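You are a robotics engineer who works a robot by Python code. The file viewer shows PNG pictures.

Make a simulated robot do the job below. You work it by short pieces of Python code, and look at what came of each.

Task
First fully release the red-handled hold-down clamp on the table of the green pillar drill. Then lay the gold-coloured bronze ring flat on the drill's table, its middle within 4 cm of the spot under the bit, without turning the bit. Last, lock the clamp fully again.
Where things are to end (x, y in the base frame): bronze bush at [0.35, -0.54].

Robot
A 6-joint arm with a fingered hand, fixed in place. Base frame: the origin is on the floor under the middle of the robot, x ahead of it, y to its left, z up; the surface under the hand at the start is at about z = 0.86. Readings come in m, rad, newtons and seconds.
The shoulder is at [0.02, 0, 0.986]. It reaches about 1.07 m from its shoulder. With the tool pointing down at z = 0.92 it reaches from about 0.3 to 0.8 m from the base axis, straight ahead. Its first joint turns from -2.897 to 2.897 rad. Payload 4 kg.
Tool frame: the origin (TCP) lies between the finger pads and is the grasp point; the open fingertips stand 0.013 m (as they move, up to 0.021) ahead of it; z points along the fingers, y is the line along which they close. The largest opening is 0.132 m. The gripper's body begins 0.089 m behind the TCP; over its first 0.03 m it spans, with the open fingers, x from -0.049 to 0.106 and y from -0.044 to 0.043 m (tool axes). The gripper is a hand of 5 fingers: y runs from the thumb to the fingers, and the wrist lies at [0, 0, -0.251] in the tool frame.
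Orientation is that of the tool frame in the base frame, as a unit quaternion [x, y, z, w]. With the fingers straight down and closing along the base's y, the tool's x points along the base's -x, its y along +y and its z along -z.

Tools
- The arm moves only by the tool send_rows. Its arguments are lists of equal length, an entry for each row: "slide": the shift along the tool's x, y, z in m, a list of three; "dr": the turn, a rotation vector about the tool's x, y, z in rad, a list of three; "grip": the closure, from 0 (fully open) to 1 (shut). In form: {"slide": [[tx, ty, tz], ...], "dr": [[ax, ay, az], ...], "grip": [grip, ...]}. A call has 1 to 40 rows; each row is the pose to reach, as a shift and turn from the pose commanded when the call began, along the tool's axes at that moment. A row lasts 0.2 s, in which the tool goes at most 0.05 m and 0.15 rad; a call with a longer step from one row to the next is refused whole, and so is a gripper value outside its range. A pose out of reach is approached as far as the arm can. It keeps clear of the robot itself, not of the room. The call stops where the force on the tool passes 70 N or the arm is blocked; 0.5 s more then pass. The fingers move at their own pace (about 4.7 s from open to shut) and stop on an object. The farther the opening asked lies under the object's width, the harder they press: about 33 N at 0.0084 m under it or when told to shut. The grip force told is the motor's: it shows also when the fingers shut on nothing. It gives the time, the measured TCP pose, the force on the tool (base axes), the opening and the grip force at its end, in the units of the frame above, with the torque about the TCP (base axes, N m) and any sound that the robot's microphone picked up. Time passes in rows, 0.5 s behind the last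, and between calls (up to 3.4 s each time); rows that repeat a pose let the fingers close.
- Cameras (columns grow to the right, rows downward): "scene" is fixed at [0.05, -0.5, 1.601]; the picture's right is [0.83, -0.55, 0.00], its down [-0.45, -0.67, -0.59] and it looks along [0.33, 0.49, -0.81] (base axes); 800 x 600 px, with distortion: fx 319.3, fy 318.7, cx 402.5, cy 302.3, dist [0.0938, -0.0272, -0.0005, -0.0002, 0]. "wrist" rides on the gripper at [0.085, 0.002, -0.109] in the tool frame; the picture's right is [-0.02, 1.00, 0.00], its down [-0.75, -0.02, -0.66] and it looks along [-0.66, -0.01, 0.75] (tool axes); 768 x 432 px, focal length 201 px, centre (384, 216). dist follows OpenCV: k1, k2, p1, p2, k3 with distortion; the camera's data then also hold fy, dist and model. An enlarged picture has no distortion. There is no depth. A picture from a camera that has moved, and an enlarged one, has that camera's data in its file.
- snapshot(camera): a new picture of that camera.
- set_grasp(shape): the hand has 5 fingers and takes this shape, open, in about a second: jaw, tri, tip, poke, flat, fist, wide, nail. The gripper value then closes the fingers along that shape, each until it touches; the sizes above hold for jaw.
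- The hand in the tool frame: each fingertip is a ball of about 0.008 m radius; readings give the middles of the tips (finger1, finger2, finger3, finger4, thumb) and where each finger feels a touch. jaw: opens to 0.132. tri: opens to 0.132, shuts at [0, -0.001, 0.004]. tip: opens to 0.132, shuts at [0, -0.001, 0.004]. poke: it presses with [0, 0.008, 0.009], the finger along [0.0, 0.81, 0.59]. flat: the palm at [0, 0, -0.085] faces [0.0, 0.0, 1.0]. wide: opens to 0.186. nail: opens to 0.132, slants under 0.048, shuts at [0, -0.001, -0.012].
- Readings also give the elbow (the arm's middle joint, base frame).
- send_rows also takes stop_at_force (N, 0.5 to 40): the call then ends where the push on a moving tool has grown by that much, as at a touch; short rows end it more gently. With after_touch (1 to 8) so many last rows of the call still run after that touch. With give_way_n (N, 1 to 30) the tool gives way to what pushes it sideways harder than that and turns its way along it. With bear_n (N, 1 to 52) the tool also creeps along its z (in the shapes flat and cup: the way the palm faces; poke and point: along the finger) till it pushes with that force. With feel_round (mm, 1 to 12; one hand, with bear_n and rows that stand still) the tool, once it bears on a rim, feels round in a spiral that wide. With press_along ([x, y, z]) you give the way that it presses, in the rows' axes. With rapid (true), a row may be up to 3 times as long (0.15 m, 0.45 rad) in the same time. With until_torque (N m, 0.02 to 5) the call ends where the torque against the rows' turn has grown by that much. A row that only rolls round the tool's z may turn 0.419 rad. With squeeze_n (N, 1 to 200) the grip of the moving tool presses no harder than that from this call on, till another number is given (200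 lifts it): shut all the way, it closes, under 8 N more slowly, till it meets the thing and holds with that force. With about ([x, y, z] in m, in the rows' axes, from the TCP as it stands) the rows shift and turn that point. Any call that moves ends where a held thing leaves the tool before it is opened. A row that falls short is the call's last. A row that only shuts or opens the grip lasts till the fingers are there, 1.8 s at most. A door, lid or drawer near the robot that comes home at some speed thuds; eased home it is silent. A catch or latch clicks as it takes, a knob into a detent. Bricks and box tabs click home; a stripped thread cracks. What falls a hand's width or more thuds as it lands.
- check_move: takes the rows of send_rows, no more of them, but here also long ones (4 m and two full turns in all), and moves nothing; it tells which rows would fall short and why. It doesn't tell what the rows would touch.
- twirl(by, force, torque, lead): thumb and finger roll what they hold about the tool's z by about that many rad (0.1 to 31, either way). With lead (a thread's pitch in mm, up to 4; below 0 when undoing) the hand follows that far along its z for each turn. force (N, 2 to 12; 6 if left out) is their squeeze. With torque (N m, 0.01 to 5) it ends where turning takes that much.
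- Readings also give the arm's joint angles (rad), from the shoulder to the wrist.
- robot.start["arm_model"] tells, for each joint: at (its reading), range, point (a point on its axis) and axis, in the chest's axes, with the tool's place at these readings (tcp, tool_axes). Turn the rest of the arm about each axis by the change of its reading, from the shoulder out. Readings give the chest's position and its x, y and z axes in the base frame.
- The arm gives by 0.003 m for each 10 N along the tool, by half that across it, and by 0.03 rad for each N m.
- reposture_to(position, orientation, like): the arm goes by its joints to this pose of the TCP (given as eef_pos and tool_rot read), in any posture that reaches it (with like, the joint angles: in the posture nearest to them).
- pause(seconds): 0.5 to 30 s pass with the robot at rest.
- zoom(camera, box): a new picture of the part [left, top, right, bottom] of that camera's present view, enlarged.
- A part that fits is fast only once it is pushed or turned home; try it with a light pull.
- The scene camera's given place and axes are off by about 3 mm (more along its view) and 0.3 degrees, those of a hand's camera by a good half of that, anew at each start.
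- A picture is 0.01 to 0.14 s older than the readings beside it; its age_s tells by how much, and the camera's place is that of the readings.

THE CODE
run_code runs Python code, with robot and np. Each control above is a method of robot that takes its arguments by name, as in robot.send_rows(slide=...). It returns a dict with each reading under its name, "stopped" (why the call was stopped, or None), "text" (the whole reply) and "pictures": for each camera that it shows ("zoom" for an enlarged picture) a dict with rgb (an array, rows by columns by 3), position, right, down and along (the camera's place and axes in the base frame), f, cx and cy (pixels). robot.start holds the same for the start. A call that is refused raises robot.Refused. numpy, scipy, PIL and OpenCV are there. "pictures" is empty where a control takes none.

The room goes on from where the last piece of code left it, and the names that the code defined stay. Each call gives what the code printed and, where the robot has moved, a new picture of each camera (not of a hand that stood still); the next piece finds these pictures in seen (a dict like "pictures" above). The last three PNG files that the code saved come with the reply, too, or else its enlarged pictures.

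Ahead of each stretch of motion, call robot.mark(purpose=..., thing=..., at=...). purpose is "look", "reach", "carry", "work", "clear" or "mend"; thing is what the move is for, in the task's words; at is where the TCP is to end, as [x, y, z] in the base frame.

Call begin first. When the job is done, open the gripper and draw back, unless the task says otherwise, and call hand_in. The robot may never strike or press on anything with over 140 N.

Request:
begin()

```text
The code runs in /workdir/runs/start0.
time_s: 0.0
eef_pos: [0.0012, -0.3788, 1.2619]
tool_rot: [-0.001, 1.0, -0.001, 0.004]
wrist_force: [0.3, -1.1, 0.3]
torque: [-0.04, 0.02, 0.01]
finger_gap: 0.1319
finger_force: 0.1
shape: jaw
fingertips: [[0.0354, 0.0746, 0.0046], [0.0119, 0.0742, 0.0047], [-0.0118, 0.0741, 0.0052], [-0.0345, 0.0744, 0.0054], [-0.0003, -0.076, 0.0022]]
joint angles: [1.602, -0.03, 0.0, 1.513, 0.099, 1.658, 3.011]
elbow: [0.0187, -0.0266, 1.4387]
chest position: [0.0001, -0.0002, 0.9849]
chest axes: [[1.0, 0.0, 0.0], [0.0, 1.0, 0.0], [0.0, 0.0, 1.0]]
at 0 s; pictures: scene, wrist
```

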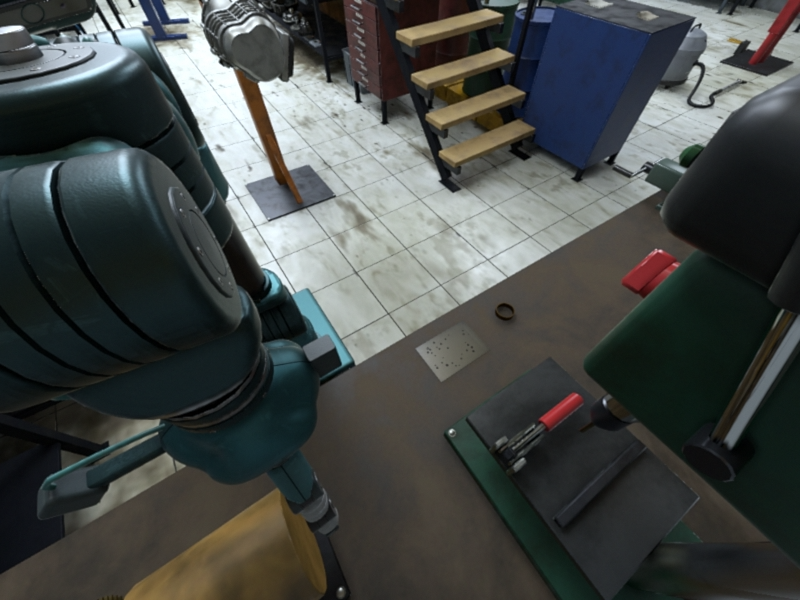

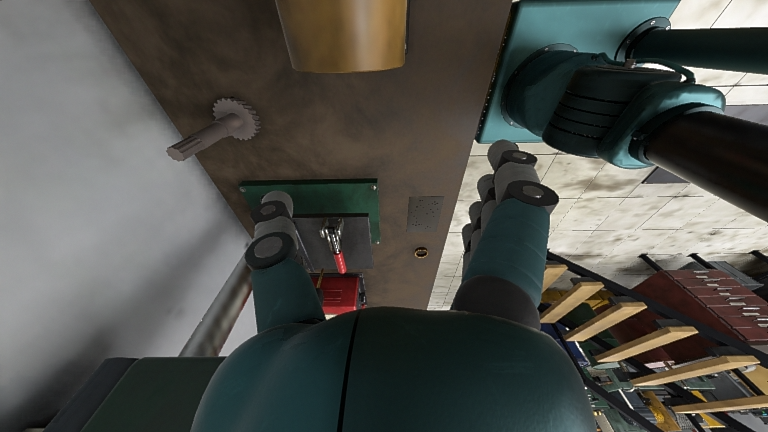

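```python
print(robot.start.keys())
print(robot.start['arm_model'])
for k,p in robot.start['pictures'].items():
    print(k,{a:b for a,b in p.items() if a!='rgb'})
z1=robot.zoom(camera='scene',box=[470,370,630,490])
z2=robot.zoom(camera='scene',box=[420,320,740,560])
z3=robot.zoom(camera='wrist',box=[280,200,440,290])
for z in (z1,z2,z3):
    print({a:(b if a!='rgb' else b.shape) for a,b in z['pictures']['zoom'].items()})
```

```text
dict_keys(['stopped', 'text', 'time_s', 'eef_pos', 'tool_rot', 'wrist_force', 'torque', 'finger_gap', 'finger_force', 'shape', 'fingertips', 'joint angles', 'elbow', 'chest position', 'chest axes', 'pictures', 'arm_model'])
{'at': [1.60239, -0.02967, 0.0, 1.51355, 0.09948, 1.65719, 3.00999], 'range': [[-2.86234, 2.86234], [-1.46608, 2.05949], [0.0, 0.0], [0.03491, 2.56563], [-1.46608, 1.46608], [-2.00713, 2.00713], [-3.00197, 3.00197]], 'point': [[0.02, 0.0, -0.1761], [0.02, 0.0, 0.0], [0.0201, 0.004, 0.1364], [0.0192, -0.0269, 0.4557], [0.0107, -0.2954, 0.5196], [-0.0003, -0.3784, 0.5269], [0.0003, -0.3785, 0.4569]], 'axis': [[0.0, 0.0, -1.0], [0.9995, -0.0316, 0.0], [0.0, 0.0, 0.0], [0.9995, -0.0316, 0.0], [-0.0027, -0.0868, -0.9962], [0.9914, -0.1303, 0.0086], [0.0085, -0.0012, -1.0]], 'slides': [False, False, False, False, False, False, False], 'tcp': [0.0018, -0.3787, 0.2756], 'tool_axes': [[-1.0, -0.0009, -0.0085], [-0.0009, 1.0, -0.0012], [0.0085, -0.0012, -1.0]]}
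scene {'position': array([ 0.05 , -0.5  ,  1.601]), 'right': array([ 0.8336, -0.5523,  0.    ]), 'down': array([-0.4462, -0.6734, -0.5895]), 'along': array([ 0.3256,  0.4914, -0.8078]), 'f': 319.3, 'cx': 402.5, 'cy': 302.3, 'fy': 318.7, 'dist': array([ 0.0938, -0.0272, -0.0005, -0.0002,  0.    ]), 'model': 'radial', 'age_s': 0.049}
wrist {'position': array([-0.0834, -0.377 ,  1.3705]), 'right': array([ 0.0193,  0.9998, -0.0019]), 'down': array([ 0.7481, -0.0132,  0.6635]), 'along': array([ 0.6633, -0.0142, -0.7481]), 'f': 201.3, 'cx': 384.0, 'cy': 216.0, 'age_s': 0.025}
{'position': array([ 0.05 , -0.5  ,  1.601]), 'right': array([ 0.8336, -0.5523,  0.    ]), 'down': array([-0.4462, -0.6734, -0.5895]), 'along': array([ 0.3256,  0.4914, -0.8078]), 'f': 1637.4, 'cx': -328.9, 'cy': -334.7, 'age_s': 0.049, 'rgb': (602, 800, 3)}
{'position': array([ 0.05 , -0.5  ,  1.601]), 'right': array([ 0.8336, -0.5523,  0.    ]), 'down': array([-0.4462, -0.6734, -0.5895]), 'along': array([ 0.3256,  0.4914, -0.8078]), 'f': 834.4, 'cx': -35.9, 'cy': -43.9, 'age_s': 0.049, 'rgb': (602, 800, 3)}
{'position': array([-0.0834, -0.377 ,  1.3705]), 'right': array([ 0.0193,  0.9998, -0.0019]), 'down': array([ 0.7481, -0.0132,  0.6635]), 'along': array([ 0.6633, -0.0142, -0.7481]), 'f': 966.3, 'cx': 499.2, 'cy': 76.8, 'age_s': 0.025, 'rgb': (432, 768, 3)}
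at 0 s; pictures: 002_zoom.png, 003_zoom.png, 004_zoom.png
```

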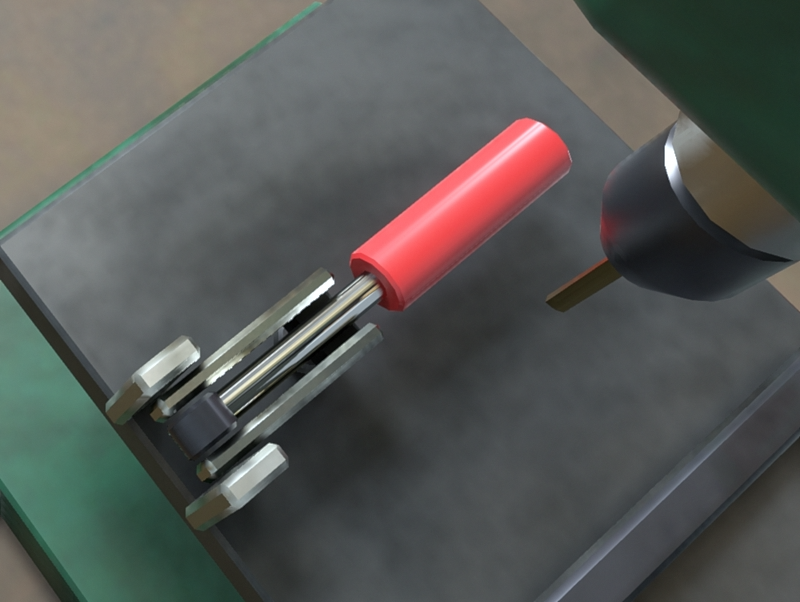

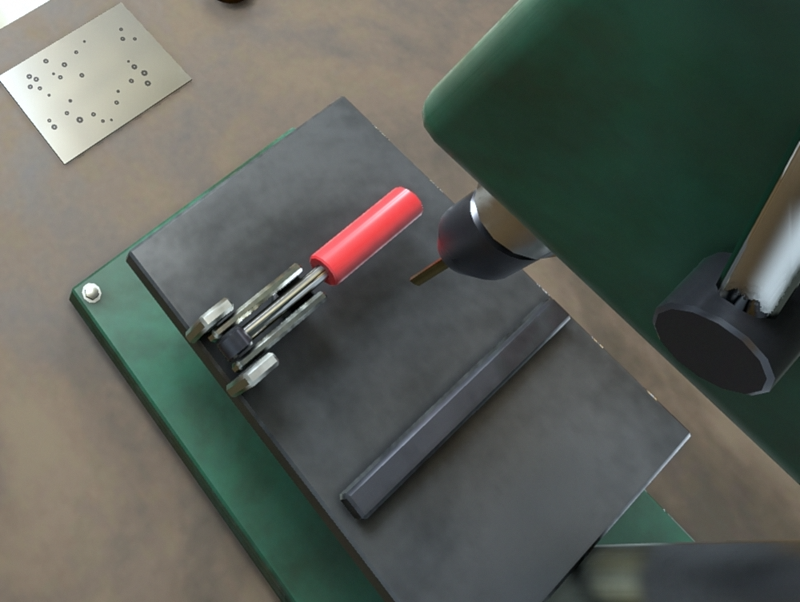

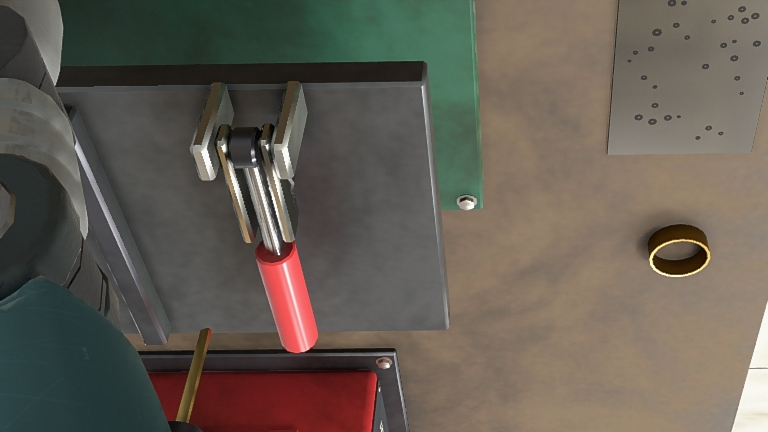

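```python
import cv2
from PIL import Image
from scipy.spatial.transform import Rotation as Rot
def ray(p,u,v):
    if 'dist' in p:
        K=np.array([[p['f'],0,p['cx']],[0,p['fy'],p['cy']],[0,0,1]])
        x,y=cv2.undistortPoints(np.array([[[u,v]]],float),K,np.array(p['dist']))[0,0]
    else:
        x=(u-p['cx'])/p['f'];y=(v-p['cy'])/p['f']
    d=x*np.array(p['right'])+y*np.array(p['down'])+np.array(p['along'])
    return np.array(p['position']),d/np.linalg.norm(d)
def onz(p,u,v,z):
    o,d=ray(p,u,v);return o+d*(z-o[2])/d[2]
def tri(*obs):
    A=np.zeros((3,3));b=np.zeros(3);R=[]
    for p,u,v in obs:
        o,d=ray(p,u,v);M=np.eye(3)-np.outer(d,d);A+=M;b+=M@o;R.append((o,M))
    X=np.linalg.solve(A,b)
    return X.round(4),[round(float(np.linalg.norm(M@(X-o))),4) for o,M in R]
def proj(p,X):
    X=np.atleast_2d(X)-p['position']
    c=np.stack([X@p['right'],X@p['down'],X@p['along']],1)
    if 'dist' in p:
        K=np.array([[p['f'],0,p['cx']],[0,p['fy'],p['cy']],[0,0,1]])
        return cv2.projectPoints(c,np.zeros(3),np.zeros(3),K,np.array(p['dist']))[0][:,0]
    return np.stack([p['cx']+p['f']*c[:,0]/c[:,2],p['cy']+p['f']*c[:,1]/c[:,2]],1)
def Z(cam,box): return robot.zoom(camera=cam,box=box)['pictures']['zoom']
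S1=z1['pictures']['zoom'];S2=z2['pictures']['zoom'];W1=z3['pictures']['zoom']
S0=robot.start['pictures']['scene'];W0=robot.start['pictures']['wrist']
S3=Z('scene',[480,410,560,480])
W2=Z('wrist',[285,210,385,280])
S4=Z('scene',[470,285,540,340])
```

```text
at 0 s; pictures: 005_zoom.png, 006_zoom.png, 007_zoom.png
```

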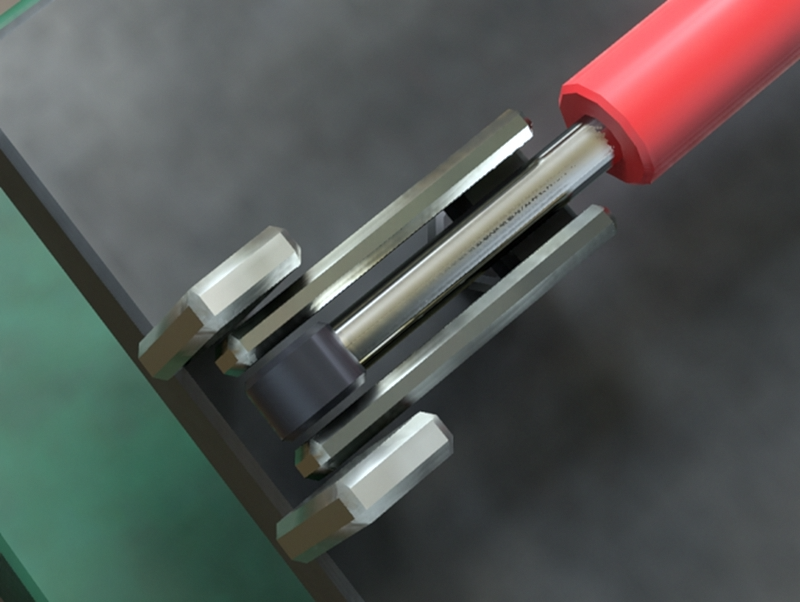

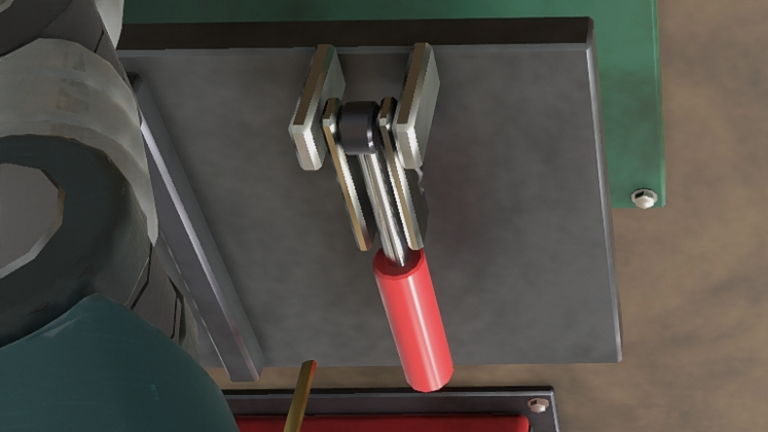

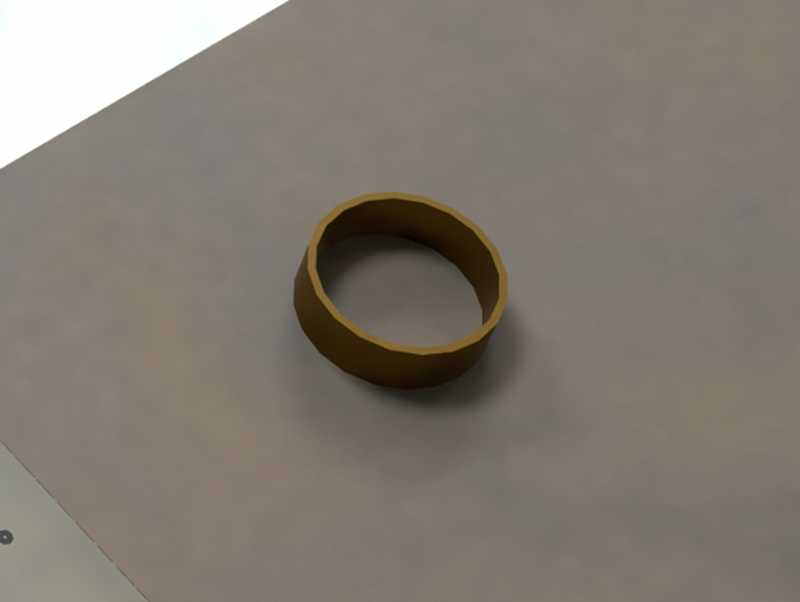

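```python
print('table corner near +y',tri((S2,128,256),(W1,426,81)))
print('table corner far +y',tri((S2,343,96),(W1,448,329)))
print('bolt',tri((S2,92,292),(W0,375,187)))
print('plate corner',tri((S2,191,80),(W1,609,154)), tri((S2,122,3),(W1,752,152)))
print('ring top',tri((S4,408,273),(W1,680,258)))
print('handle tip',tri((S1,547,146),(W2,431,378)))
print('handle base',tri((S3,603,139),(W2,398,262)))
print('hub',tri((S3,305,381),(W2,359,127)))
print('bit tip',tri((S1,553,303),(W2,309,362)))
print('bit top',tri((S1,612,270),(W1,184,421)))
print('cheek +y top near',tri((S3,198,302),(W2,402,125)))
print('cheek +y top far',tri((S3,287,245),(W2,410,166)))
print('cheek -y top near',tri((S3,347,494),(W2,298,126)))
print('cheek -y top far',tri((S3,440,428),(W2,311,167)))
print('cheek +y bottom near',tri((S3,148,366),(W2,423,45)))
print('cheek -y bottom near',tri((S3,286,548),(W2,325,46)))
print('arm +y tip',tri((S3,520,118),(W2,414,247)))
print('arm -y tip',tri((S3,603,215),(W2,363,249)))
print('fence far end top',tri((S2,560,305),(W2,243,378)))
print('fence near end top',tri((S2,355,500),(W2,125,90)))
W3=Z('wrist',[395,235,450,270])
W4=Z('wrist',[250,230,400,330])
S5=Z('scene',[540,200,800,480])
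```

```text
table corner near +y (array([ 0.2404, -0.4195,  1.0088]), [0.0014, 0.0014])
table corner far +y (array([ 0.4605, -0.4191,  1.0075]), [0.0029, 0.0029])
bolt (array([ 0.2368, -0.4085,  0.8849]), [0.0016, 0.0016])
plate corner (array([ 0.452 , -0.3023,  0.8586]), [0.0024, 0.0024]) (array([ 0.4565, -0.1921,  0.8538]), [0.0021, 0.0021])
ring top (array([ 0.5652, -0.2375,  0.8706]), [0.0029, 0.0029])
handle tip (array([ 0.4094, -0.5025,  1.049 ]), [0.0018, 0.0018])
handle base (array([ 0.3243, -0.5024,  1.0497]), [0.0023, 0.0023])
hub (array([ 0.2469, -0.5028,  1.0483]), [0.0032, 0.0032])
bit tip (array([ 0.3494, -0.5368,  1.081 ]), [0.0031, 0.0031])
bit top (array([ 0.3393, -0.5343,  1.1368]), [0.0006, 0.0006])
cheek +y top near (array([ 0.2365, -0.4829,  1.0581]), [0.0036, 0.0036])
cheek +y top far (array([ 0.2571, -0.4841,  1.0586]), [0.0029, 0.0029])
cheek -y top near (array([ 0.2362, -0.5204,  1.0584]), [0.0036, 0.0036])
cheek -y top far (array([ 0.2581, -0.5213,  1.0577]), [0.003, 0.003])
cheek +y bottom near (array([ 0.2364, -0.4835,  1.0143]), [0.0024, 0.0024])
cheek -y bottom near (array([ 0.2359, -0.5212,  1.0147]), [0.0026, 0.0026])
arm +y tip (array([ 0.312 , -0.4921,  1.0527]), [0.0035, 0.0035])
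arm -y tip (array([ 0.3112, -0.5126,  1.0539]), [0.0032, 0.0032])
fence far end top (array([ 0.4503, -0.6046,  1.0226]), [0.0041, 0.0041])
fence near end top (array([ 0.2559, -0.6035,  1.0176]), [0.0034, 0.0034])
at 0 s; pictures: 008_zoom.png, 009_zoom.png, 010_zoom.png
```

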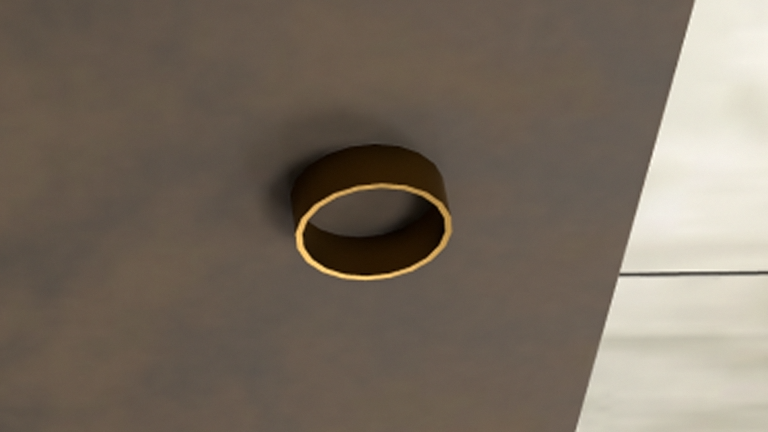

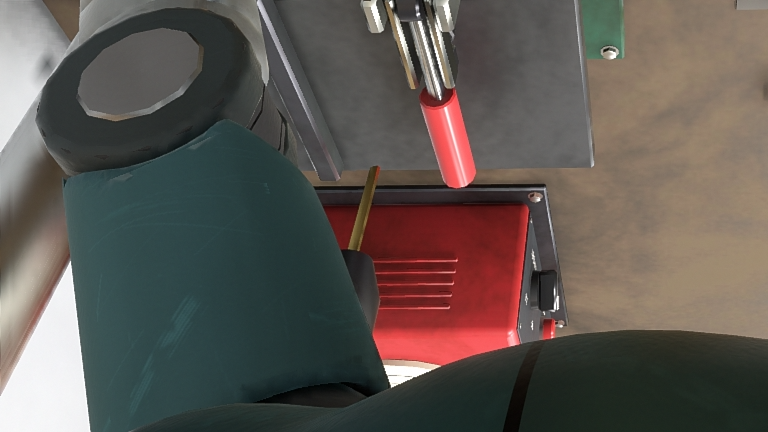

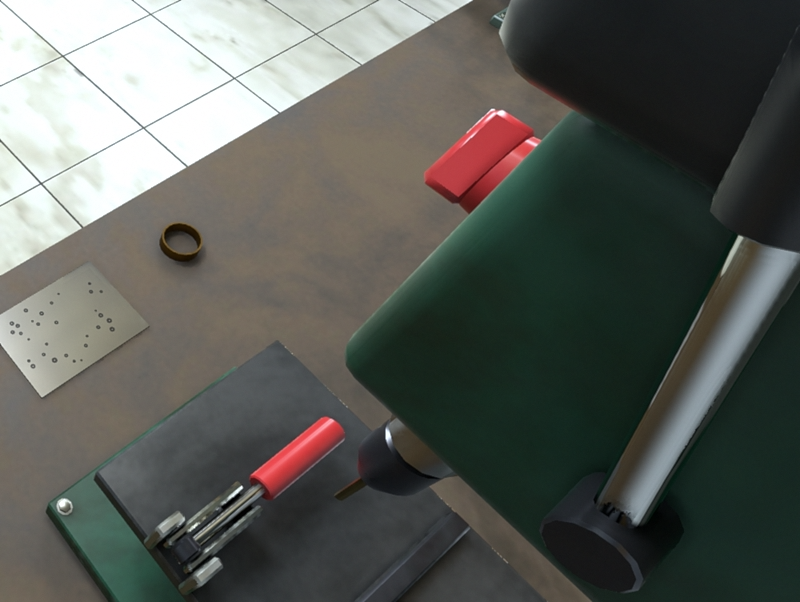

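```python
from scipy.optimize import least_squares
AM=robot.start['arm_model'];CH=np.array(robot.start['chest position'])
q0=np.array(AM['at']);lo=np.array([r[0] for r in AM['range']]);hi=np.array([r[1] for r in AM['range']])
def fk(q,full=False):
    T=np.eye(4);Ts=[]
    for i in range(7):
        a=np.array(AM['axis'][i]);p=np.array(AM['point'][i])+CH
        if np.linalg.norm(a)>0:
            R=Rot.from_rotvec(a/np.linalg.norm(a)*(q[i]-q0[i])).as_matrix()
            M=np.eye(4);M[:3,:3]=R;M[:3,3]=p-R@p;T=T@M
        Ts.append(T.copy())
    p=T[:3,:3]@(np.array(AM['tcp'])+CH)+T[:3,3];R=T[:3,:3]@np.array(AM['tool_axes']).T
    if full: return p,R,[Ts[i][:3,:3]@(np.array(AM['point'][i])+CH)+Ts[i][:3,3] for i in range(7)],Ts
    return p,R
IDX=[0,1,3,4,5,6]
def ik(p,R,qs,free7=False):
    def f(x):
        q=np.zeros(7);q[IDX]=x;pp,RR=fk(q)
        return np.r_[pp-p,0.3*Rot.from_matrix(RR@R.T).as_rotvec()]
    l=lo[IDX].copy();h=hi[IDX].copy()
    if free7: l[-1]=-9;h[-1]=9
    s=least_squares(f,np.clip(np.array(qs)[IDX],l+1e-4,h-1e-4),bounds=(l,h))
    q=np.zeros(7);q[IDX]=s.x
    return q,float(np.linalg.norm(s.fun))
def frame(z,y):
    z=np.array(z,float);z/=np.linalg.norm(z);y=np.array(y,float);y-=z*(y@z);y/=np.linalg.norm(y)
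    return np.stack([np.cross(y,z),y,z],1)
np.set_printoptions(precision=4,suppress=True,linewidth=160)
d2r=np.pi/180
PIV=np.array([0.247,-0.503,1.049])
for sgn in (1,-1):
  print('clamp, fingers on', 'top' if sgn>0 else 'bottom')
  q=np.array([0.8,0.3,0,2,0.5,0.5,0])
  for ang in (0,30,60,90,110):
    Rh=Rot.from_rotvec([0,-ang*d2r,0]).as_matrix()
    R=Rh@frame([0,-np.cos(30*d2r),-np.sin(30*d2r)],[0,0,sgn]);p=PIV+Rh@np.array([0.11,0,0])
    q,e=ik(p,R,q,True);print(ang,q,round(e,4),R[:,0])
for sgn in (1,-1):
  for th in (40,55):
   for yaw in (-30,0,30):
    Ry=Rot.from_rotvec([0,0,yaw*d2r]).as_matrix()
    R=Ry@frame([0,-np.sin(th*d2r),-np.cos(th*d2r)],[sgn,0,0])
    q,e=ik(np.array([0.355,-0.525,1.02]),R,[0.8,0.3,0,2,0.5,0.5,0],True);print('place',sgn,th,yaw,q,round(e,4))
# head
for z in (1.2,1.22,1.24,1.26,1.28):
    print(z,onz(S5,347,358,z),onz(S5,560,585,z))
# chuck, on the axis
for z in np.arange(1.08,1.26,0.02): print(round(z,2),proj(S1,[0.35,-0.54,z]))
```

```text
clamp, fingers on top
0 [ 0.5625  0.3442  0.      2.0892  0.8225 -0.0257  0.6981] 0.0 [1. 0. 0.]
30 [ 0.7245  0.1529  0.      2.2003  0.519  -0.2316  0.9864] 0.0 [0.866 0.    0.5  ]
60 [ 0.9926  0.0399  0.      2.3417  0.1305 -0.5528  1.2047] 0.0 [0.5   0.    0.866]
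90 [ 1.3892  0.1085  0.      2.4975 -0.609  -0.9444  1.0564] 0.0 [0. 0. 1.]
110 [ 1.6027  0.3524  0.      2.5656 -1.4508 -1.037   0.5214] 0.0228 [-0.342   0.      0.9397]
clamp, fingers on bottom
0 [ 0.5624  0.3443  0.      2.089   0.8225 -0.0255 -2.4436] 0.0 [-1.  0.  0.]
30 [ 0.7244  0.1529  0.      2.2     0.5191 -0.2313 -2.1553] 0.0 [-0.866  0.    -0.5  ]
60 [ 0.9925  0.0398  0.      2.3415  0.1305 -0.5525 -1.937 ] 0.0 [-0.5    0.    -0.866]
90 [ 1.3892  0.1083  0.      2.4974 -0.6088 -0.9441 -2.0849] 0.0 [-0.  0. -1.]
110 [ 1.6029  0.3523  0.      2.5656 -1.4508 -1.0368 -2.6202] 0.0228 [ 0.342   0.     -0.9397]
place 1 40 -30 [ 0.6274  0.5418  0.      1.6018  0.9358  0.6531 -0.8248] 0.0
place 1 40 0 [ 0.7406  0.3572  0.      1.8875  0.5262  0.3341 -1.0616] 0.0
place 1 40 30 [ 0.9793  0.2742  0.      1.9964  0.0443  0.1738 -1.5264] 0.0
place 1 55 -30 [ 0.5326  0.6083  0.      1.6736  1.1365  0.4441 -0.763 ] 0.0
place 1 55 0 [ 0.6415  0.3836  0.      2.0414  0.7159  0.0071 -0.9221] 0.0
place 1 55 30 [ 0.9673  0.2647  0.      2.1845  0.0678 -0.2655 -1.5071] 0.0
place -1 40 -30 [0.6272 0.5418 0.     1.6018 0.9358 0.6531 2.317 ] 0.0
place -1 40 0 [0.7404 0.3572 0.     1.8876 0.5262 0.334  2.0802] 0.0
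place -1 40 30 [0.9792 0.2742 0.     1.9967 0.0444 0.1736 1.6153] 0.0
place -1 55 -30 [0.5325 0.6084 0.     1.6736 1.1365 0.4441 2.3788] 0.0
place -1 55 0 [0.6414 0.3837 0.     2.0415 0.716  0.007  2.2197] 0.0
place -1 55 30 [ 0.9672  0.2647  0.      2.1847  0.0679 -0.2657  1.6346] 0.0
1.2 [ 0.3544 -0.4757  1.2   ] [ 0.3415 -0.618   1.2   ]
1.22 [ 0.3393 -0.4769  1.22  ] [ 0.327  -0.6121  1.22  ]
1.24 [ 0.3241 -0.4781  1.24  ] [ 0.3124 -0.6062  1.24  ]
1.26 [ 0.3089 -0.4793  1.26  ] [ 0.2979 -0.6003  1.26  ]
1.28 [ 0.2937 -0.4805  1.28  ] [ 0.2834 -0.5944  1.28  ]
1.08 [[564.3959 322.3946]]
1.1 [[594.2926 304.3951]]
1.12 [[626.2598 285.1491]]
1.14 [[660.5202 264.5224]]
1.16 [[697.3298 242.361 ]]
1.18 [[736.984  218.4869]]
1.2 [[779.8261 192.6936]]
1.22 [[826.2563 164.74  ]]
1.24 [[876.7452 134.3429]]
at 0 s; pictures: none, as the robot has not moved
```

```python
S6=Z('scene',[10,300,370,570])
S7=Z('scene',[520,60,800,330])
W5=Z('wrist',[20,230,380,432])
```

```text
at 0 s; pictures: 011_zoom.png, 012_zoom.png, 013_zoom.png
```

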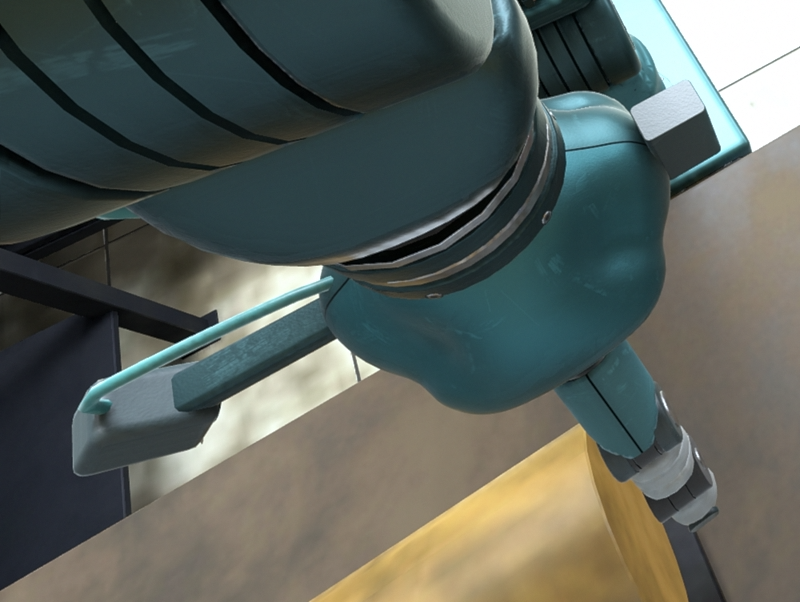

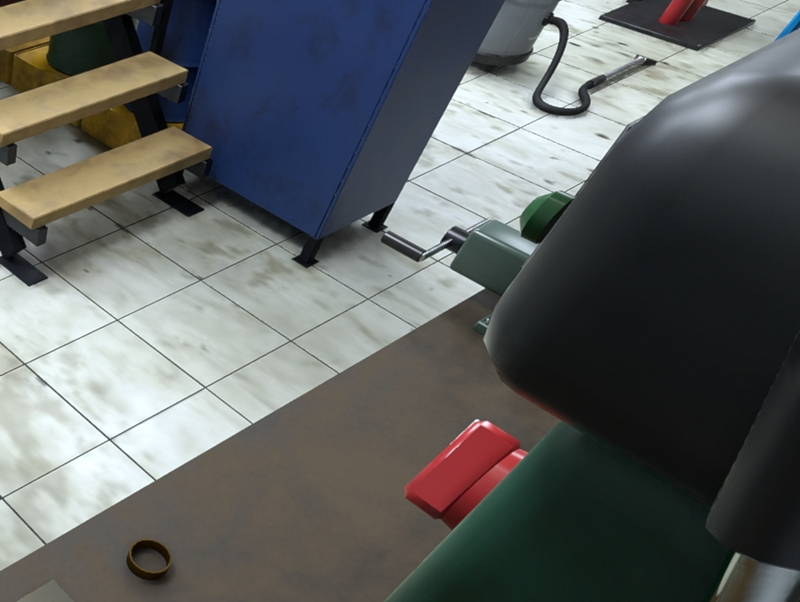

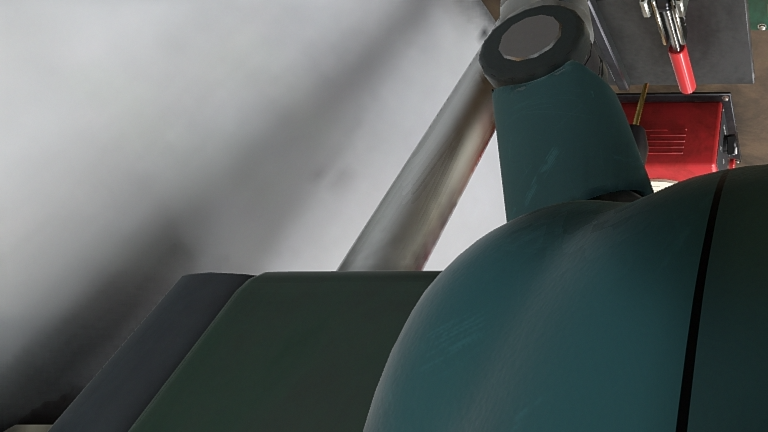

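```python
for z in (1.24,1.26,1.27,1.28,1.29,1.30):
    print(z,onz(W5,430,271,z),onz(W5,270,272,z),onz(S5,352,376,z),onz(S5,500,535,z),onz(S0,790,558,z))
def onx(p,u,v,x):
    o,d=ray(p,u,v);return o+d*(x-o[0])/d[0]
def ony(p,u,v,y):
    o,d=ray(p,u,v);return o+d*(y-o[1])/d[1]
print('button',[onx(S5,u,v,x) for u,v,x in ((425,178,.36),(492,110,.36),(457,198,.33),(533,130,.33))])
print('head top front',onx(S5,572,112,.29),'cover',onx(S7,484,342,.29),onx(S7,630,122,.29))
# chuck width
print('chuck',np.linalg.norm(onz(S1,668,130,1.175)-onz(S1,790,268,1.175)),onz(S1,668,130,1.175),onz(S1,790,268,1.175))
print('handle dia',onz(S3,566,86,1.049),onz(S3,650,182,1.049), onz(W2,373,265,1.049),onz(W2,425,258,1.049))
# ring
def circ(P):
    P=np.array(P)[:,:2];A=np.c_[2*P,np.ones(len(P))];s=np.linalg.lstsq(A,(P**2).sum(1),rcond=None)[0];return s[:2],np.sqrt(s[2]+s[0]**2+s[1]**2)
for z in (0.87,0.874,0.878):
    print(z,circ([onz(S4,u,v,z) for u,v in ((308,250),(325,215),(392,192),(455,211),(499,257),(508,292),(478,340),(422,354),(358,334),(318,295))]),
      circ([onz(W3,u,v,z) for u,v in ((296,236),(320,201),(380,183),(432,197),(452,226),(425,264),(367,280),(315,267))]))
for z in (0.852,0.856,0.86): print(z,circ([onz(S4,u,v,z) for u,v in ((294,300),(303,332),(340,370),(400,389),(450,380),(482,355))]))
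print('bench edge',onz(S0,360,365,.858),onz(S0,655,193,.858))
print('gold thing',tri((S0,279,490),(W0,405,68)))
```

```text
1.24 [ 0.4553 -0.7592  1.24  ] [ 0.4571 -0.9351  1.24  ] [ 0.3176 -0.4866  1.24  ] [ 0.3094 -0.5784  1.24  ] [ 0.3197 -0.6827  1.24  ]
1.26 [ 0.3727 -0.7006  1.26  ] [ 0.3742 -0.8496  1.26  ] [ 0.3028 -0.4873  1.26  ] [ 0.2951 -0.5741  1.26  ] [ 0.3047 -0.6726  1.26  ]
1.27 [ 0.3314 -0.6713  1.27  ] [ 0.3328 -0.8068  1.27  ] [ 0.2953 -0.4877  1.27  ] [ 0.2879 -0.5719  1.27  ] [ 0.2972 -0.6675  1.27  ]
1.28 [ 0.2902 -0.642   1.28  ] [ 0.2914 -0.764   1.28  ] [ 0.2879 -0.4881  1.28  ] [ 0.2807 -0.5697  1.28  ] [ 0.2898 -0.6625  1.28  ]
1.29 [ 0.2489 -0.6127  1.29  ] [ 0.25   -0.7213  1.29  ] [ 0.2805 -0.4884  1.29  ] [ 0.2735 -0.5676  1.29  ] [ 0.2823 -0.6574  1.29  ]
1.3 [ 0.2076 -0.5835  1.3   ] [ 0.2086 -0.6785  1.3   ] [ 0.2731 -0.4888  1.3   ] [ 0.2663 -0.5654  1.3   ] [ 0.2748 -0.6523  1.3   ]
button [array([ 0.36  , -0.443 ,  1.3368]), array([ 0.36  , -0.446 ,  1.3853]), array([ 0.33  , -0.4632,  1.3638]), array([ 0.33  , -0.4663,  1.4084])]
head top front [ 0.29   -0.4755  1.4475] cover [ 0.29   -0.4459  1.4565] [ 0.29   -0.4417  1.5179]
chuck 0.04022168107047553 [ 0.3586 -0.5157  1.175 ] [ 0.3539 -0.5557  1.175 ]
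handle dia [ 0.3275 -0.4897  1.049 ] [ 0.3273 -0.5108  1.049 ] [ 0.3254 -0.5151  1.049 ] [ 0.3211 -0.4929  1.049 ]
0.87 (array([ 0.567 , -0.2338]), np.float64(0.02492863810753631)) (array([ 0.5646, -0.2403]), np.float64(0.024935383210214983))
0.874 (array([ 0.5642, -0.2353]), np.float64(0.02479222969108378)) (array([ 0.5595, -0.2414]), np.float64(0.024736099428316193))
0.878 (array([ 0.5613, -0.2367]), np.float64(0.02465582127461805)) (array([ 0.5543, -0.2425]), np.float64(0.02453681564641881))
0.852 (array([ 0.5681, -0.2334]), np.float64(0.024890561053480614))
0.856 (array([ 0.5653, -0.2348]), np.float64(0.024757634158682568))
0.86 (array([ 0.5625, -0.2362]), np.float64(0.0246247072638648))
bench edge [ 0.1529 -0.1518  0.858 ] [ 1.3759 -0.1436  0.858 ]
gold thing (array([-0.0575, -0.3553,  1.0817]), [0.0019, 0.0019])
at 0 s; pictures: none, as the robot has not moved
```

```python
from scipy.spatial.transform import Slerp
TZ=1.009;BZ=0.857;BIT=np.array([0.35,-0.538])
def sd_box(P,a,b):
    a=np.array(a);b=np.array(b);d=np.maximum(a-P,P-b);return np.linalg.norm(np.maximum(d,0),axis=1)+np.minimum(d.max(1),0)
def sd_cyl(P,c,r,z0,z1):
    d=np.c_[np.linalg.norm(P[:,:2]-c,axis=1)-r,np.maximum(z0-P[:,2],P[:,2]-z1)];return np.linalg.norm(np.maximum(d,0),axis=1)+np.minimum(d.max(1),0)
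def sd_cap(P,a,b,r):
    t=np.clip((P-a)@(b-a)/((b-a)@(b-a)),0,1);return np.linalg.norm(P-a-t[:,None]*(b-a),axis=1)-r
def RH(a): return Rot.from_rotvec([0,-a*d2r,0]).as_matrix()
def env(P,ang):
    Q=(P-PIV)@RH(ang)
    return dict(table=sd_box(P,[.238,-.72,TZ-.016],[.462,-.419,TZ]),bench=sd_box(P,[-1,-1,0],[1.5,-.148,BZ]),
     base=sd_box(P,[.22,-.8,BZ],[.48,-.39,BZ+.03]),bit=sd_cyl(P,BIT,.003,1.078,1.14),chuck=sd_cyl(P,BIT,.02,1.133,1.28),
     head=sd_box(P,[.28,-.8,1.28],[.42,-.478,1.46]),button=sd_box(P,[.32,-.48,1.32],[.38,-.435,1.42]),cover=sd_box(P,[.27,-.8,1.45],[.43,-.435,1.55]),
     gold=sd_box(P,[-.4,-.56,BZ],[-.04,-.33,1.1]),cheek=sd_box(P,PIV+[-.014,-.024,-.04],PIV+[.014,.024,.012]),
     handle=sd_cap(Q,np.array([.085,0,0]),np.array([.155,0,0]),.0105),carm=sd_box(Q,[0,-.014,-.008],[.067,.014,.008]),pad=sd_box(Q,[.042,-.012,-.04],[.067,.012,0]))
def hand(gap,shape='jaw'):
    S=[]
    def fing(b,t,r0=.011):
        for s in np.linspace(0,1,10): S.append([*(np.array(b)*(1-s)+np.array(t)*s),r0*(1-s)+.008*s])
    y=gap/2+.008;z=.013-(y-.041)**2/.136
    for i,x in enumerate((.035,.012,-.012,-.035)):
        if shape=='jaw': fing([x,.037,-.085],[x,y,z])
        elif i==0: fing([x,.037,-.085],[0,y,z])
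        else: fing([x,.037,-.085],[x,.103,-.013])
    fing([0,-.035,-.085],[0,-y-.002,z-.002],.012)
    for x in np.linspace(-.041,.041,7):
        for yy in np.linspace(-.035,.035,6):
            for zz in (-.095,-.11,-.128): S.append([x,yy,zz,.01])
    for x,zz in ((.09,-.108),(.098,-.118),(.075,-.125),(.09,-.135)):
        for yy in (-.02,0,.02): S.append([x,yy,zz,.01])
    S+= [[0,0,-.16,.045],[0,0,-.21,.065],[0,0,-.251,.085]]
    return np.array(S)
def clear(p,R,gap,ang,shape='jaw',thr=0.02):
    H=hand(gap,shape);P=H[:,:3]@R.T+p
    return {k:round(float((v-H[:,3]).min()),4) for k,v in env(P,ang).items() if (v-H[:,3]).min()<thr}
def hpose(ang,r,tilt,yaw,sgn=1,zoff=0.005,yoff=-0.001):
    R=Rot.from_rotvec([tilt*d2r,0,0]).as_matrix()@Rot.from_rotvec([0,0,yaw*d2r]).as_matrix()@frame([0,-1,0],[0,0,sgn])
    R=RH(ang)@R
    return PIV+RH(ang)@np.array([r,0,0])-R@np.array([0,yoff,zoff]),R
q=np.array([0.8,0.3,0,2,0.5,0.5,1])
for ang in range(0,121,10):
    tilt=np.interp(ang,[0,30],[15,0]);yaw=np.interp(ang,[50,90],[10,-12])
    p,R=hpose(ang,.105,tilt,yaw)
    q,e=ik(p,R,q);print(ang,p,R[:,2],q.round(2),round(e,4),clear(p,R,.025,ang))
p,R=hpose(0,.105,15,10);print(clear(p,R,.033,0))
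```

```text
0 [ 0.3511 -0.4985  1.0512] [ 0.1736 -0.9513 -0.2549] [ 0.56  0.39  0.    2.32  0.96 -0.5   0.92] 0.0 {'table': 0.0105, 'bit': 0.0157, 'handle': 0.003, 'carm': 0.0031, 'pad': 0.0109}
10 [ 0.3492 -0.4983  1.0689] [ 0.2007 -0.9698 -0.1383] [ 0.54  0.43  0.    2.36  1.11 -0.62  1.22] 0.0 {'bit': 0.0171, 'handle': 0.003, 'carm': 0.0041, 'pad': 0.0119}
20 [ 0.3444 -0.4982  1.086 ] [ 0.1925 -0.9811 -0.0213] [ 0.52  0.5   0.    2.39  1.33 -0.68  1.59] 0.0 {'bit': 0.0194, 'chuck': 0.0179, 'handle': 0.003, 'carm': 0.0052, 'pad': 0.0129}
30 [ 0.3367 -0.4981  1.1019] [ 0.1504 -0.9848  0.0868] [ 0.51  0.53  0.    2.38  1.47 -0.66  1.84] 0.0101 {'chuck': 0.0078, 'handle': 0.003, 'carm': 0.0062, 'pad': 0.0139}
40 [ 0.3261 -0.4981  1.1167] [ 0.133  -0.9848  0.1116] [ 0.52  0.5   0.    2.39  1.47 -0.66  1.99] 0.0129 {'chuck': 0.0094, 'handle': 0.003, 'carm': 0.0062, 'pad': 0.0139}
50 [ 0.3132 -0.4981  1.1294] [ 0.1116 -0.9848  0.133 ] [ 0.53  0.47  0.    2.39  1.47 -0.65  2.15] 0.0157 {'chuck': 0.0162, 'handle': 0.003, 'carm': 0.0062, 'pad': 0.0139}
60 [ 0.2984 -0.498   1.1401] [ 0.0392 -0.9969  0.0679] [ 0.51  0.44  0.    2.39  1.46 -0.55  2.29] 0.0 {'chuck': 0.0174, 'handle': 0.0031, 'carm': 0.0059, 'pad': 0.0138}
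70 [ 0.282  -0.498   1.1481] [-0.006  -0.9998 -0.0164] [ 0.53  0.34  0.    2.36  1.31 -0.46  2.28] 0.0 {'handle': 0.0032, 'carm': 0.0058, 'pad': 0.0137}
80 [ 0.2643 -0.498   1.1531] [-0.0197 -0.9936 -0.1115] [ 0.56  0.23  0.    2.34  1.16 -0.38  2.29] 0.0 {'handle': 0.0032, 'carm': 0.0058, 'pad': 0.0137}
90 [ 0.246  -0.4981  1.155 ] [-0.     -0.9781 -0.2079] [ 0.63  0.13  0.    2.33  0.98 -0.32  2.29] 0.0 {'handle': 0.0031, 'carm': 0.0058, 'pad': 0.0137}
100 [ 0.2276 -0.4981  1.1533] [ 0.0361 -0.9781 -0.2048] [ 0.7   0.09  0.    2.38  0.91 -0.4   2.43] 0.0 {'handle': 0.0031, 'carm': 0.0058, 'pad': 0.0137}
110 [ 0.2098 -0.4981  1.1483] [ 0.0711 -0.9781 -0.1954] [ 0.77  0.06  0.    2.43  0.83 -0.48  2.57] 0.0 {'handle': 0.0031, 'carm': 0.0058, 'pad': 0.0137}
120 [ 0.1931 -0.4981  1.1403] [ 0.104  -0.9781 -0.1801] [ 0.84  0.05  0.    2.49  0.76 -0.59  2.72] 0.0 {'handle': 0.0031, 'carm': 0.0058, 'pad': 0.0137}
{'table': 0.0063, 'bit': 0.0125, 'handle': 0.007, 'carm': 0.0069, 'pad': 0.0149}
at 0 s; pictures: none, as the robot has not moved
```

```python
for name,sgn,r,tl,yw in (('top',1,.098,([0,30,60,100],[25,22,20,5]),([0,50,100],[15,15,-20])),('top2',1,.092,([0,30,60,100],[22,22,18,5]),([0,45,100],[8,8,-20])),('bot',-1,.115,([0,30,60,100],[20,20,15,5]),([0,45,100],[0,0,-20]))):
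    print(name);q=np.array([0.8,0.3,0,2,0.5,0.5,1 if sgn>0 else -2])
    for ang in (0,10,20,25,30,35,40,45,50,60,70,80,90,100,110):
        p,R=hpose(ang,r,np.interp(ang,*tl),np.interp(ang,*yw),sgn,zoff=.006)
        q,e=ik(p,R,q);print(ang,q.round(2),round(e,4),clear(p,R,.025,ang))
```

```text
top
0 [ 0.7   0.25  0.    2.3   0.58 -0.41  0.64] 0.0 {'table': 0.0117, 'bit': 0.0173, 'handle': 0.003, 'carm': 0.001, 'pad': 0.0085}
10 [ 0.74  0.22  0.    2.33  0.53 -0.53  0.75] 0.0 {'bit': 0.0148, 'handle': 0.003, 'carm': 0.0011, 'pad': 0.0087}
20 [ 0.78  0.2   0.    2.37  0.49 -0.65  0.88] 0.0 {'bit': 0.0156, 'chuck': 0.0152, 'handle': 0.003, 'carm': 0.0012, 'pad': 0.0089}
25 [ 0.79  0.19  0.    2.39  0.48 -0.71  0.95] 0.0 {'bit': 0.0174, 'chuck': 0.007, 'handle': 0.003, 'carm': 0.0012, 'pad': 0.009}
30 [ 0.81  0.19  0.    2.41  0.47 -0.78  1.02] 0.0 {'chuck': 0.0039, 'handle': 0.003, 'carm': 0.0013, 'pad': 0.0091}
35 [ 0.83  0.19  0.    2.43  0.47 -0.84  1.1 ] 0.0 {'chuck': 0.0047, 'handle': 0.003, 'carm': 0.0013, 'pad': 0.0092}
40 [ 0.84  0.19  0.    2.44  0.48 -0.9   1.19] 0.0 {'chuck': 0.0076, 'handle': 0.003, 'carm': 0.0014, 'pad': 0.0092}
45 [ 0.85  0.2   0.    2.46  0.5  -0.96  1.29] 0.0 {'chuck': 0.0126, 'handle': 0.003, 'carm': 0.0014, 'pad': 0.0093}
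50 [ 0.85  0.21  0.    2.48  0.56 -1.02  1.42] 0.0 {'chuck': 0.0193, 'handle': 0.003, 'carm': 0.0014, 'pad': 0.0093}
60 [ 0.8   0.18  0.    2.47  0.67 -0.91  1.66] 0.0 {'handle': 0.003, 'carm': 0.0013, 'pad': 0.0096}
70 [ 0.74  0.16  0.    2.46  0.82 -0.76  1.92] 0.0 {'handle': 0.0031, 'carm': 0.0034, 'pad': 0.0114}
80 [ 0.73  0.12  0.    2.43  0.82 -0.61  2.05] 0.0 {'handle': 0.0031, 'carm': 0.0049, 'pad': 0.0129}
90 [ 0.76  0.06  0.    2.39  0.73 -0.46  2.12] 0.0 {'handle': 0.003, 'carm': 0.0059, 'pad': 0.0139}
100 [ 0.84 -0.01  0.    2.35  0.58 -0.33  2.17] 0.0 {'handle': 0.003, 'carm': 0.0061, 'pad': 0.0141}
110 [ 0.95 -0.03  0.    2.41  0.44 -0.44  2.26] 0.0 {'handle': 0.003, 'carm': 0.0061, 'pad': 0.0141}
top2
0 [ 0.6   0.31  0.    2.28  0.81 -0.35  0.78] 0.0 {'table': 0.0114, 'bit': 0.0161, 'handle': 0.003, 'carm': 0.0009, 'pad': 0.0092}
10 [ 0.64  0.26  0.    2.31  0.75 -0.42  0.89] 0.0 {'bit': 0.0141, 'handle': 0.003, 'carm': 0.0009, 'pad': 0.0092}
20 [ 0.68  0.22  0.    2.34  0.68 -0.51  1.01] 0.0 {'bit': 0.0164, 'chuck': 0.0154, 'handle': 0.003, 'carm': 0.0009, 'pad': 0.0092}
25 [ 0.7   0.21  0.    2.35  0.66 -0.55  1.06] 0.0 {'bit': 0.0171, 'chuck': 0.0064, 'handle': 0.003, 'carm': 0.0009, 'pad': 0.0092}
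30 [ 0.72  0.19  0.    2.37  0.63 -0.6   1.12] 0.0 {'bit': 0.017, 'chuck': 0.0005, 'handle': 0.003, 'carm': 0.0009, 'pad': 0.0092}
35 [ 0.74  0.19  0.    2.39  0.63 -0.65  1.21] 0.0 {'bit': 0.019, 'chuck': 0.002, 'handle': 0.003, 'carm': 0.0011, 'pad': 0.0093}
40 [ 0.75  0.19  0.    2.41  0.64 -0.71  1.3 ] 0.0 {'chuck': 0.006, 'handle': 0.003, 'carm': 0.0012, 'pad': 0.0094}
45 [ 0.75  0.19  0.    2.43  0.67 -0.77  1.41] 0.0 {'chuck': 0.0117, 'handle': 0.003, 'carm': 0.0013, 'pad': 0.0096}
50 [ 0.74  0.18  0.    2.43  0.71 -0.74  1.51] 0.0 {'chuck': 0.0177, 'handle': 0.003, 'carm': 0.0019, 'pad': 0.01}
60 [ 0.73  0.15  0.    2.42  0.74 -0.68  1.68] 0.0 {'handle': 0.0031, 'carm': 0.0032, 'pad': 0.0112}
70 [ 0.71  0.13  0.    2.41  0.8  -0.6   1.87] 0.0 {'handle': 0.0031, 'carm': 0.0045, 'pad': 0.0125}
80 [ 0.72  0.1   0.    2.4   0.78 -0.51  2.01] 0.0 {'handle': 0.0031, 'carm': 0.0055, 'pad': 0.0135}
90 [ 0.76  0.05  0.    2.38  0.71 -0.42  2.11] 0.0 {'handle': 0.0031, 'carm': 0.006, 'pad': 0.014}
100 [ 0.84  0.    0.    2.36  0.59 -0.34  2.19] 0.0 {'handle': 0.0031, 'carm': 0.0061, 'pad': 0.0141}
110 [ 0.94 -0.02  0.    2.42  0.45 -0.46  2.28] 0.0 {'handle': 0.0031, 'carm': 0.0061, 'pad': 0.0141}
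bot
0 [ 0.49  0.42  0.    2.17  1.01 -0.19 -2.27] 0.0 {'table': 0.0105, 'bit': 0.0192, 'handle': 0.0031, 'carm': 0.0091, 'pad': 0.0049}
10 [ 0.51  0.35  0.    2.19  0.95 -0.23 -2.16] 0.0 {'bit': 0.0157, 'handle': 0.0031, 'carm': 0.0091, 'pad': 0.0049}
20 [ 0.54  0.29  0.    2.21  0.89 -0.28 -2.05] 0.0 {'bit': 0.0149, 'chuck': 0.0181, 'handle': 0.0031, 'carm': 0.0091, 'pad': 0.0049}
25 [ 0.56  0.26  0.    2.23  0.85 -0.31 -2.  ] 0.0 {'bit': 0.0158, 'chuck': 0.0109, 'handle': 0.0031, 'carm': 0.0091, 'pad': 0.0049}
30 [ 0.58  0.23  0.    2.25  0.82 -0.35 -1.94] 0.0 {'bit': 0.018, 'chuck': 0.0051, 'handle': 0.0031, 'carm': 0.0091, 'pad': 0.0049}
35 [ 0.6   0.22  0.    2.27  0.82 -0.39 -1.86] 0.0 {'chuck': 0.0051, 'handle': 0.0031, 'carm': 0.0093, 'pad': 0.0048}
40 [ 0.61  0.2   0.    2.29  0.82 -0.43 -1.78] 0.0 {'chuck': 0.0102, 'handle': 0.0031, 'carm': 0.0094, 'pad': 0.0048}
45 [ 0.62  0.19  0.    2.31  0.82 -0.47 -1.69] 0.0 {'chuck': 0.0122, 'handle': 0.0031, 'carm': 0.0095, 'pad': 0.0047}
50 [ 0.62  0.17  0.    2.31  0.83 -0.46 -1.62] 0.0 {'chuck': 0.0094, 'handle': 0.0031, 'carm': 0.0096, 'pad': 0.0049}
60 [ 0.64  0.14  0.    2.31  0.82 -0.43 -1.48] 0.0 {'chuck': 0.0067, 'handle': 0.0031, 'carm': 0.01, 'pad': 0.0048}
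70 [ 0.66  0.1   0.    2.31  0.81 -0.39 -1.33] 0.0 {'chuck': 0.0151, 'handle': 0.0031, 'carm': 0.01, 'pad': 0.0048}
80 [ 0.7   0.06  0.    2.31  0.77 -0.35 -1.21] 0.0 {'handle': 0.003, 'carm': 0.01, 'pad': 0.005}
90 [ 0.76  0.01  0.    2.32  0.69 -0.31 -1.1 ] 0.0 {'handle': 0.003, 'carm': 0.0103, 'pad': 0.0053}
100 [ 0.85 -0.04  0.    2.32  0.57 -0.28 -1.01] 0.0 {'handle': 0.003, 'carm': 0.0107, 'pad': 0.0058}
110 [ 0.97 -0.07  0.    2.38  0.41 -0.39 -0.92] 0.0 {'handle': 0.003, 'carm': 0.0107, 'pad': 0.0058}
at 0 s; pictures: none, as the robot has not moved
```

```python
def pose(r): return np.array(r['eef_pos']),Rot.from_quat(r['tool_rot']).as_matrix()
CMD=list(pose(robot.start));LAST=robot.start
def rows(P):
    p0,R0=CMD
    return dict(slide=[(R0.T@(p-p0)).tolist() for p,R,g in P],dr=[Rot.from_matrix(R0.T@R).as_rotvec().tolist() for p,R,g in P],grip=[float(g) for p,R,g in P])
def steps(P):
    Q=[(CMD[0],CMD[1],0)]+list(P)
    return max(np.linalg.norm(a[0]-b[0]) for a,b in zip(Q,Q[1:])),max(Rot.from_matrix(a[1].T@b[1]).magnitude() for a,b in zip(Q,Q[1:]))
def go(P,**k):
    global LAST
    r=robot.send_rows(**rows(P),**k);LAST=r
    p,R=pose(r)
    print(r['text'])
    print('err',p-P[-1][0],Rot.from_matrix(R@P[-1][1].T).as_rotvec())
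    if r['stopped']: CMD[:]=[p,R]
    else: CMD[:]=[P[-1][0],P[-1][1]]
    return r
def ease(n,a=0.2):
    t=(np.arange(n)+.5)/n;v=np.minimum(1,np.minimum(t,1-t)/a);s=np.cumsum(v);return s/s[-1]
pg,Rg=hpose(0,.10,22,18,1,zoff=.006)
ppre=pg-Rg[:,2]*0.055
qpre,e=ik(ppre,Rg,[0.8,0.3,0,2,0.5,0.5,1]);print(ppre,qpre,e)
qs=np.array(robot.start['joint angles'])
P=[]
for s in ease(28,.15):
    p,R=fk(qs+(qpre-qs)*s);R=Rot.from_matrix(R).as_matrix();P.append((p,R,0.75*min(1,s*1.15)));print(p,R[:,2],clear(p,R,.132*(1-P[-1][2]),0,thr=.06))
print(steps(P));print(np.linalg.norm(rows(P)['dr'],axis=1))
print(robot.check_move(**rows(P))['text'])
```

```text
[ 0.3281 -0.4496  1.0717] [ 0.6223  0.1464  0.      2.4398  0.6496 -0.4806  0.7066] 3.5641778907700446e-11
[ 0.0035 -0.3808  1.2589] [ 0.0076 -0.0063 -1.    ] {}
[ 0.0076 -0.3871  1.253 ] [ 0.0046 -0.0216 -0.9998] {}
[ 0.0145 -0.3973  1.2433] [-0.0005 -0.0471 -0.9989] {}
[ 0.0244 -0.4107  1.23  ] [-0.0081 -0.0829 -0.9965] {}
[ 0.0366 -0.4257  1.2143] [-0.0176 -0.1262 -0.9918] {}
[ 0.0489 -0.4395  1.1992] [-0.0273 -0.1699 -0.9851] {}
[ 0.0613 -0.452   1.1846] [-0.0372 -0.2139 -0.9761] {}
[ 0.0738 -0.4632  1.1707] [-0.0468 -0.2585 -0.9649] {}
[ 0.0864 -0.4732  1.1574] [-0.0558 -0.3035 -0.9512] {}
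[ 0.099  -0.4821  1.1449] [-0.0638 -0.3489 -0.935 ] {}
[ 0.1116 -0.4897  1.1332] [-0.0704 -0.3947 -0.9161] {}
[ 0.1243 -0.4962  1.1223] [-0.075  -0.4407 -0.8945] {}
[ 0.1372 -0.5014  1.1125] [-0.0771 -0.4867 -0.8701] {'cheek': 0.0577}
[ 0.1501 -0.5056  1.1036] [-0.0761 -0.5326 -0.8429] {'cheek': 0.0412, 'carm': 0.0546}
[ 0.1633 -0.5085  1.0957] [-0.0717 -0.578  -0.8129] {'cheek': 0.0258, 'carm': 0.0394}
[ 0.1766 -0.5103  1.0889] [-0.0631 -0.6224 -0.7802] {'table': 0.0595, 'head': 0.0586, 'cheek': 0.0116, 'carm': 0.0254}
[ 0.1903 -0.5108  1.0831] [-0.0499 -0.6655 -0.7447] {'table': 0.049, 'head': 0.0477, 'cheek': -0.0016, 'carm': 0.0126, 'pad': 0.055}
[ 0.2044 -0.51    1.0784] [-0.0318 -0.7066 -0.7069] {'table': 0.041, 'head': 0.0493, 'cheek': -0.011, 'carm': 0.0011, 'pad': 0.0438}
[ 0.2188 -0.5079  1.0746] [-0.0082 -0.7452 -0.6667] {'table': 0.0353, 'head': 0.0493, 'cheek': -0.0167, 'carm': -0.0089, 'pad': 0.0332}
[ 0.2336 -0.5044  1.0719] [ 0.021  -0.7806 -0.6246] {'table': 0.0311, 'head': 0.0581, 'cheek': -0.0114, 'handle': 0.0556, 'carm': -0.0151, 'pad': 0.0229}
[ 0.2488 -0.4994  1.07  ] [ 0.056  -0.8121 -0.5809] {'table': 0.0284, 'cheek': -0.0011, 'handle': 0.0458, 'carm': -0.0116, 'pad': 0.0123}
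[ 0.2644 -0.4928  1.069 ] [ 0.0969 -0.8387 -0.5358] {'table': 0.0272, 'bit': 0.0587, 'chuck': 0.0523, 'cheek': 0.0034, 'handle': 0.0365, 'carm': -0.0053, 'pad': 0.0023}
[ 0.2804 -0.4844  1.0688] [ 0.1436 -0.8598 -0.49  ] {'table': 0.0269, 'bit': 0.043, 'chuck': 0.0419, 'cheek': -0.0007, 'handle': 0.0286, 'carm': 0.0022, 'pad': 0.0042}
[ 0.2967 -0.4743  1.0693] [ 0.1959 -0.8745 -0.4437] {'table': 0.0261, 'bit': 0.0393, 'chuck': 0.0399, 'cheek': 0.005, 'handle': 0.025, 'carm': 0.009, 'pad': 0.0136}
[ 0.3104 -0.4644  1.0701] [ 0.2433 -0.8813 -0.4052] {'table': 0.026, 'bit': 0.048, 'chuck': 0.0461, 'cheek': 0.0157, 'handle': 0.0272, 'carm': 0.0142, 'pad': 0.0226}
[ 0.3203 -0.4564  1.0709] [ 0.2792 -0.8827 -0.3779] {'table': 0.0264, 'bit': 0.0557, 'chuck': 0.0548, 'cheek': 0.0272, 'handle': 0.0314, 'carm': 0.0186, 'pad': 0.0268}
[ 0.3262 -0.4513  1.0715] [ 0.3015 -0.8822 -0.3617] {'table': 0.0267, 'chuck': 0.058, 'cheek': 0.0346, 'handle': 0.0328, 'carm': 0.022, 'pad': 0.0302}
[ 0.3281 -0.4496  1.0717] [ 0.309  -0.8818 -0.3563] {'table': 0.0269, 'chuck': 0.0594, 'cheek': 0.0371, 'handle': 0.0336, 'carm': 0.0232, 'pad': 0.0314}
(np.float64(0.024817387628343287), 0.16344599280744185)
[0.0131 0.0569 0.1299 0.2325 0.3563 0.4811 0.6071 0.7346 0.8637 0.9945 1.1274 1.2622 1.3991 1.5381 1.6793 1.8225 1.9678 2.1149 2.2639 2.4143 2.5662 2.7191
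 2.8727 3.0267 3.1282 3.0368 2.9821 2.9639]
would fall short: row 25 (row 25: joint 6 at its end (1 is at the shoulder); short by 0.011 m and 3.508 rad; another posture of the arm reaches the last pose)
fingertips at the last pose, as now bent (base frame): [[0.364, -0.472, 1.142], [0.342, -0.479, 1.139], [0.319, -0.485, 1.136], [0.297, -0.492, 1.134], [0.33, -0.424, 0.999]]
at 0 s; pictures: scene, wrist
```

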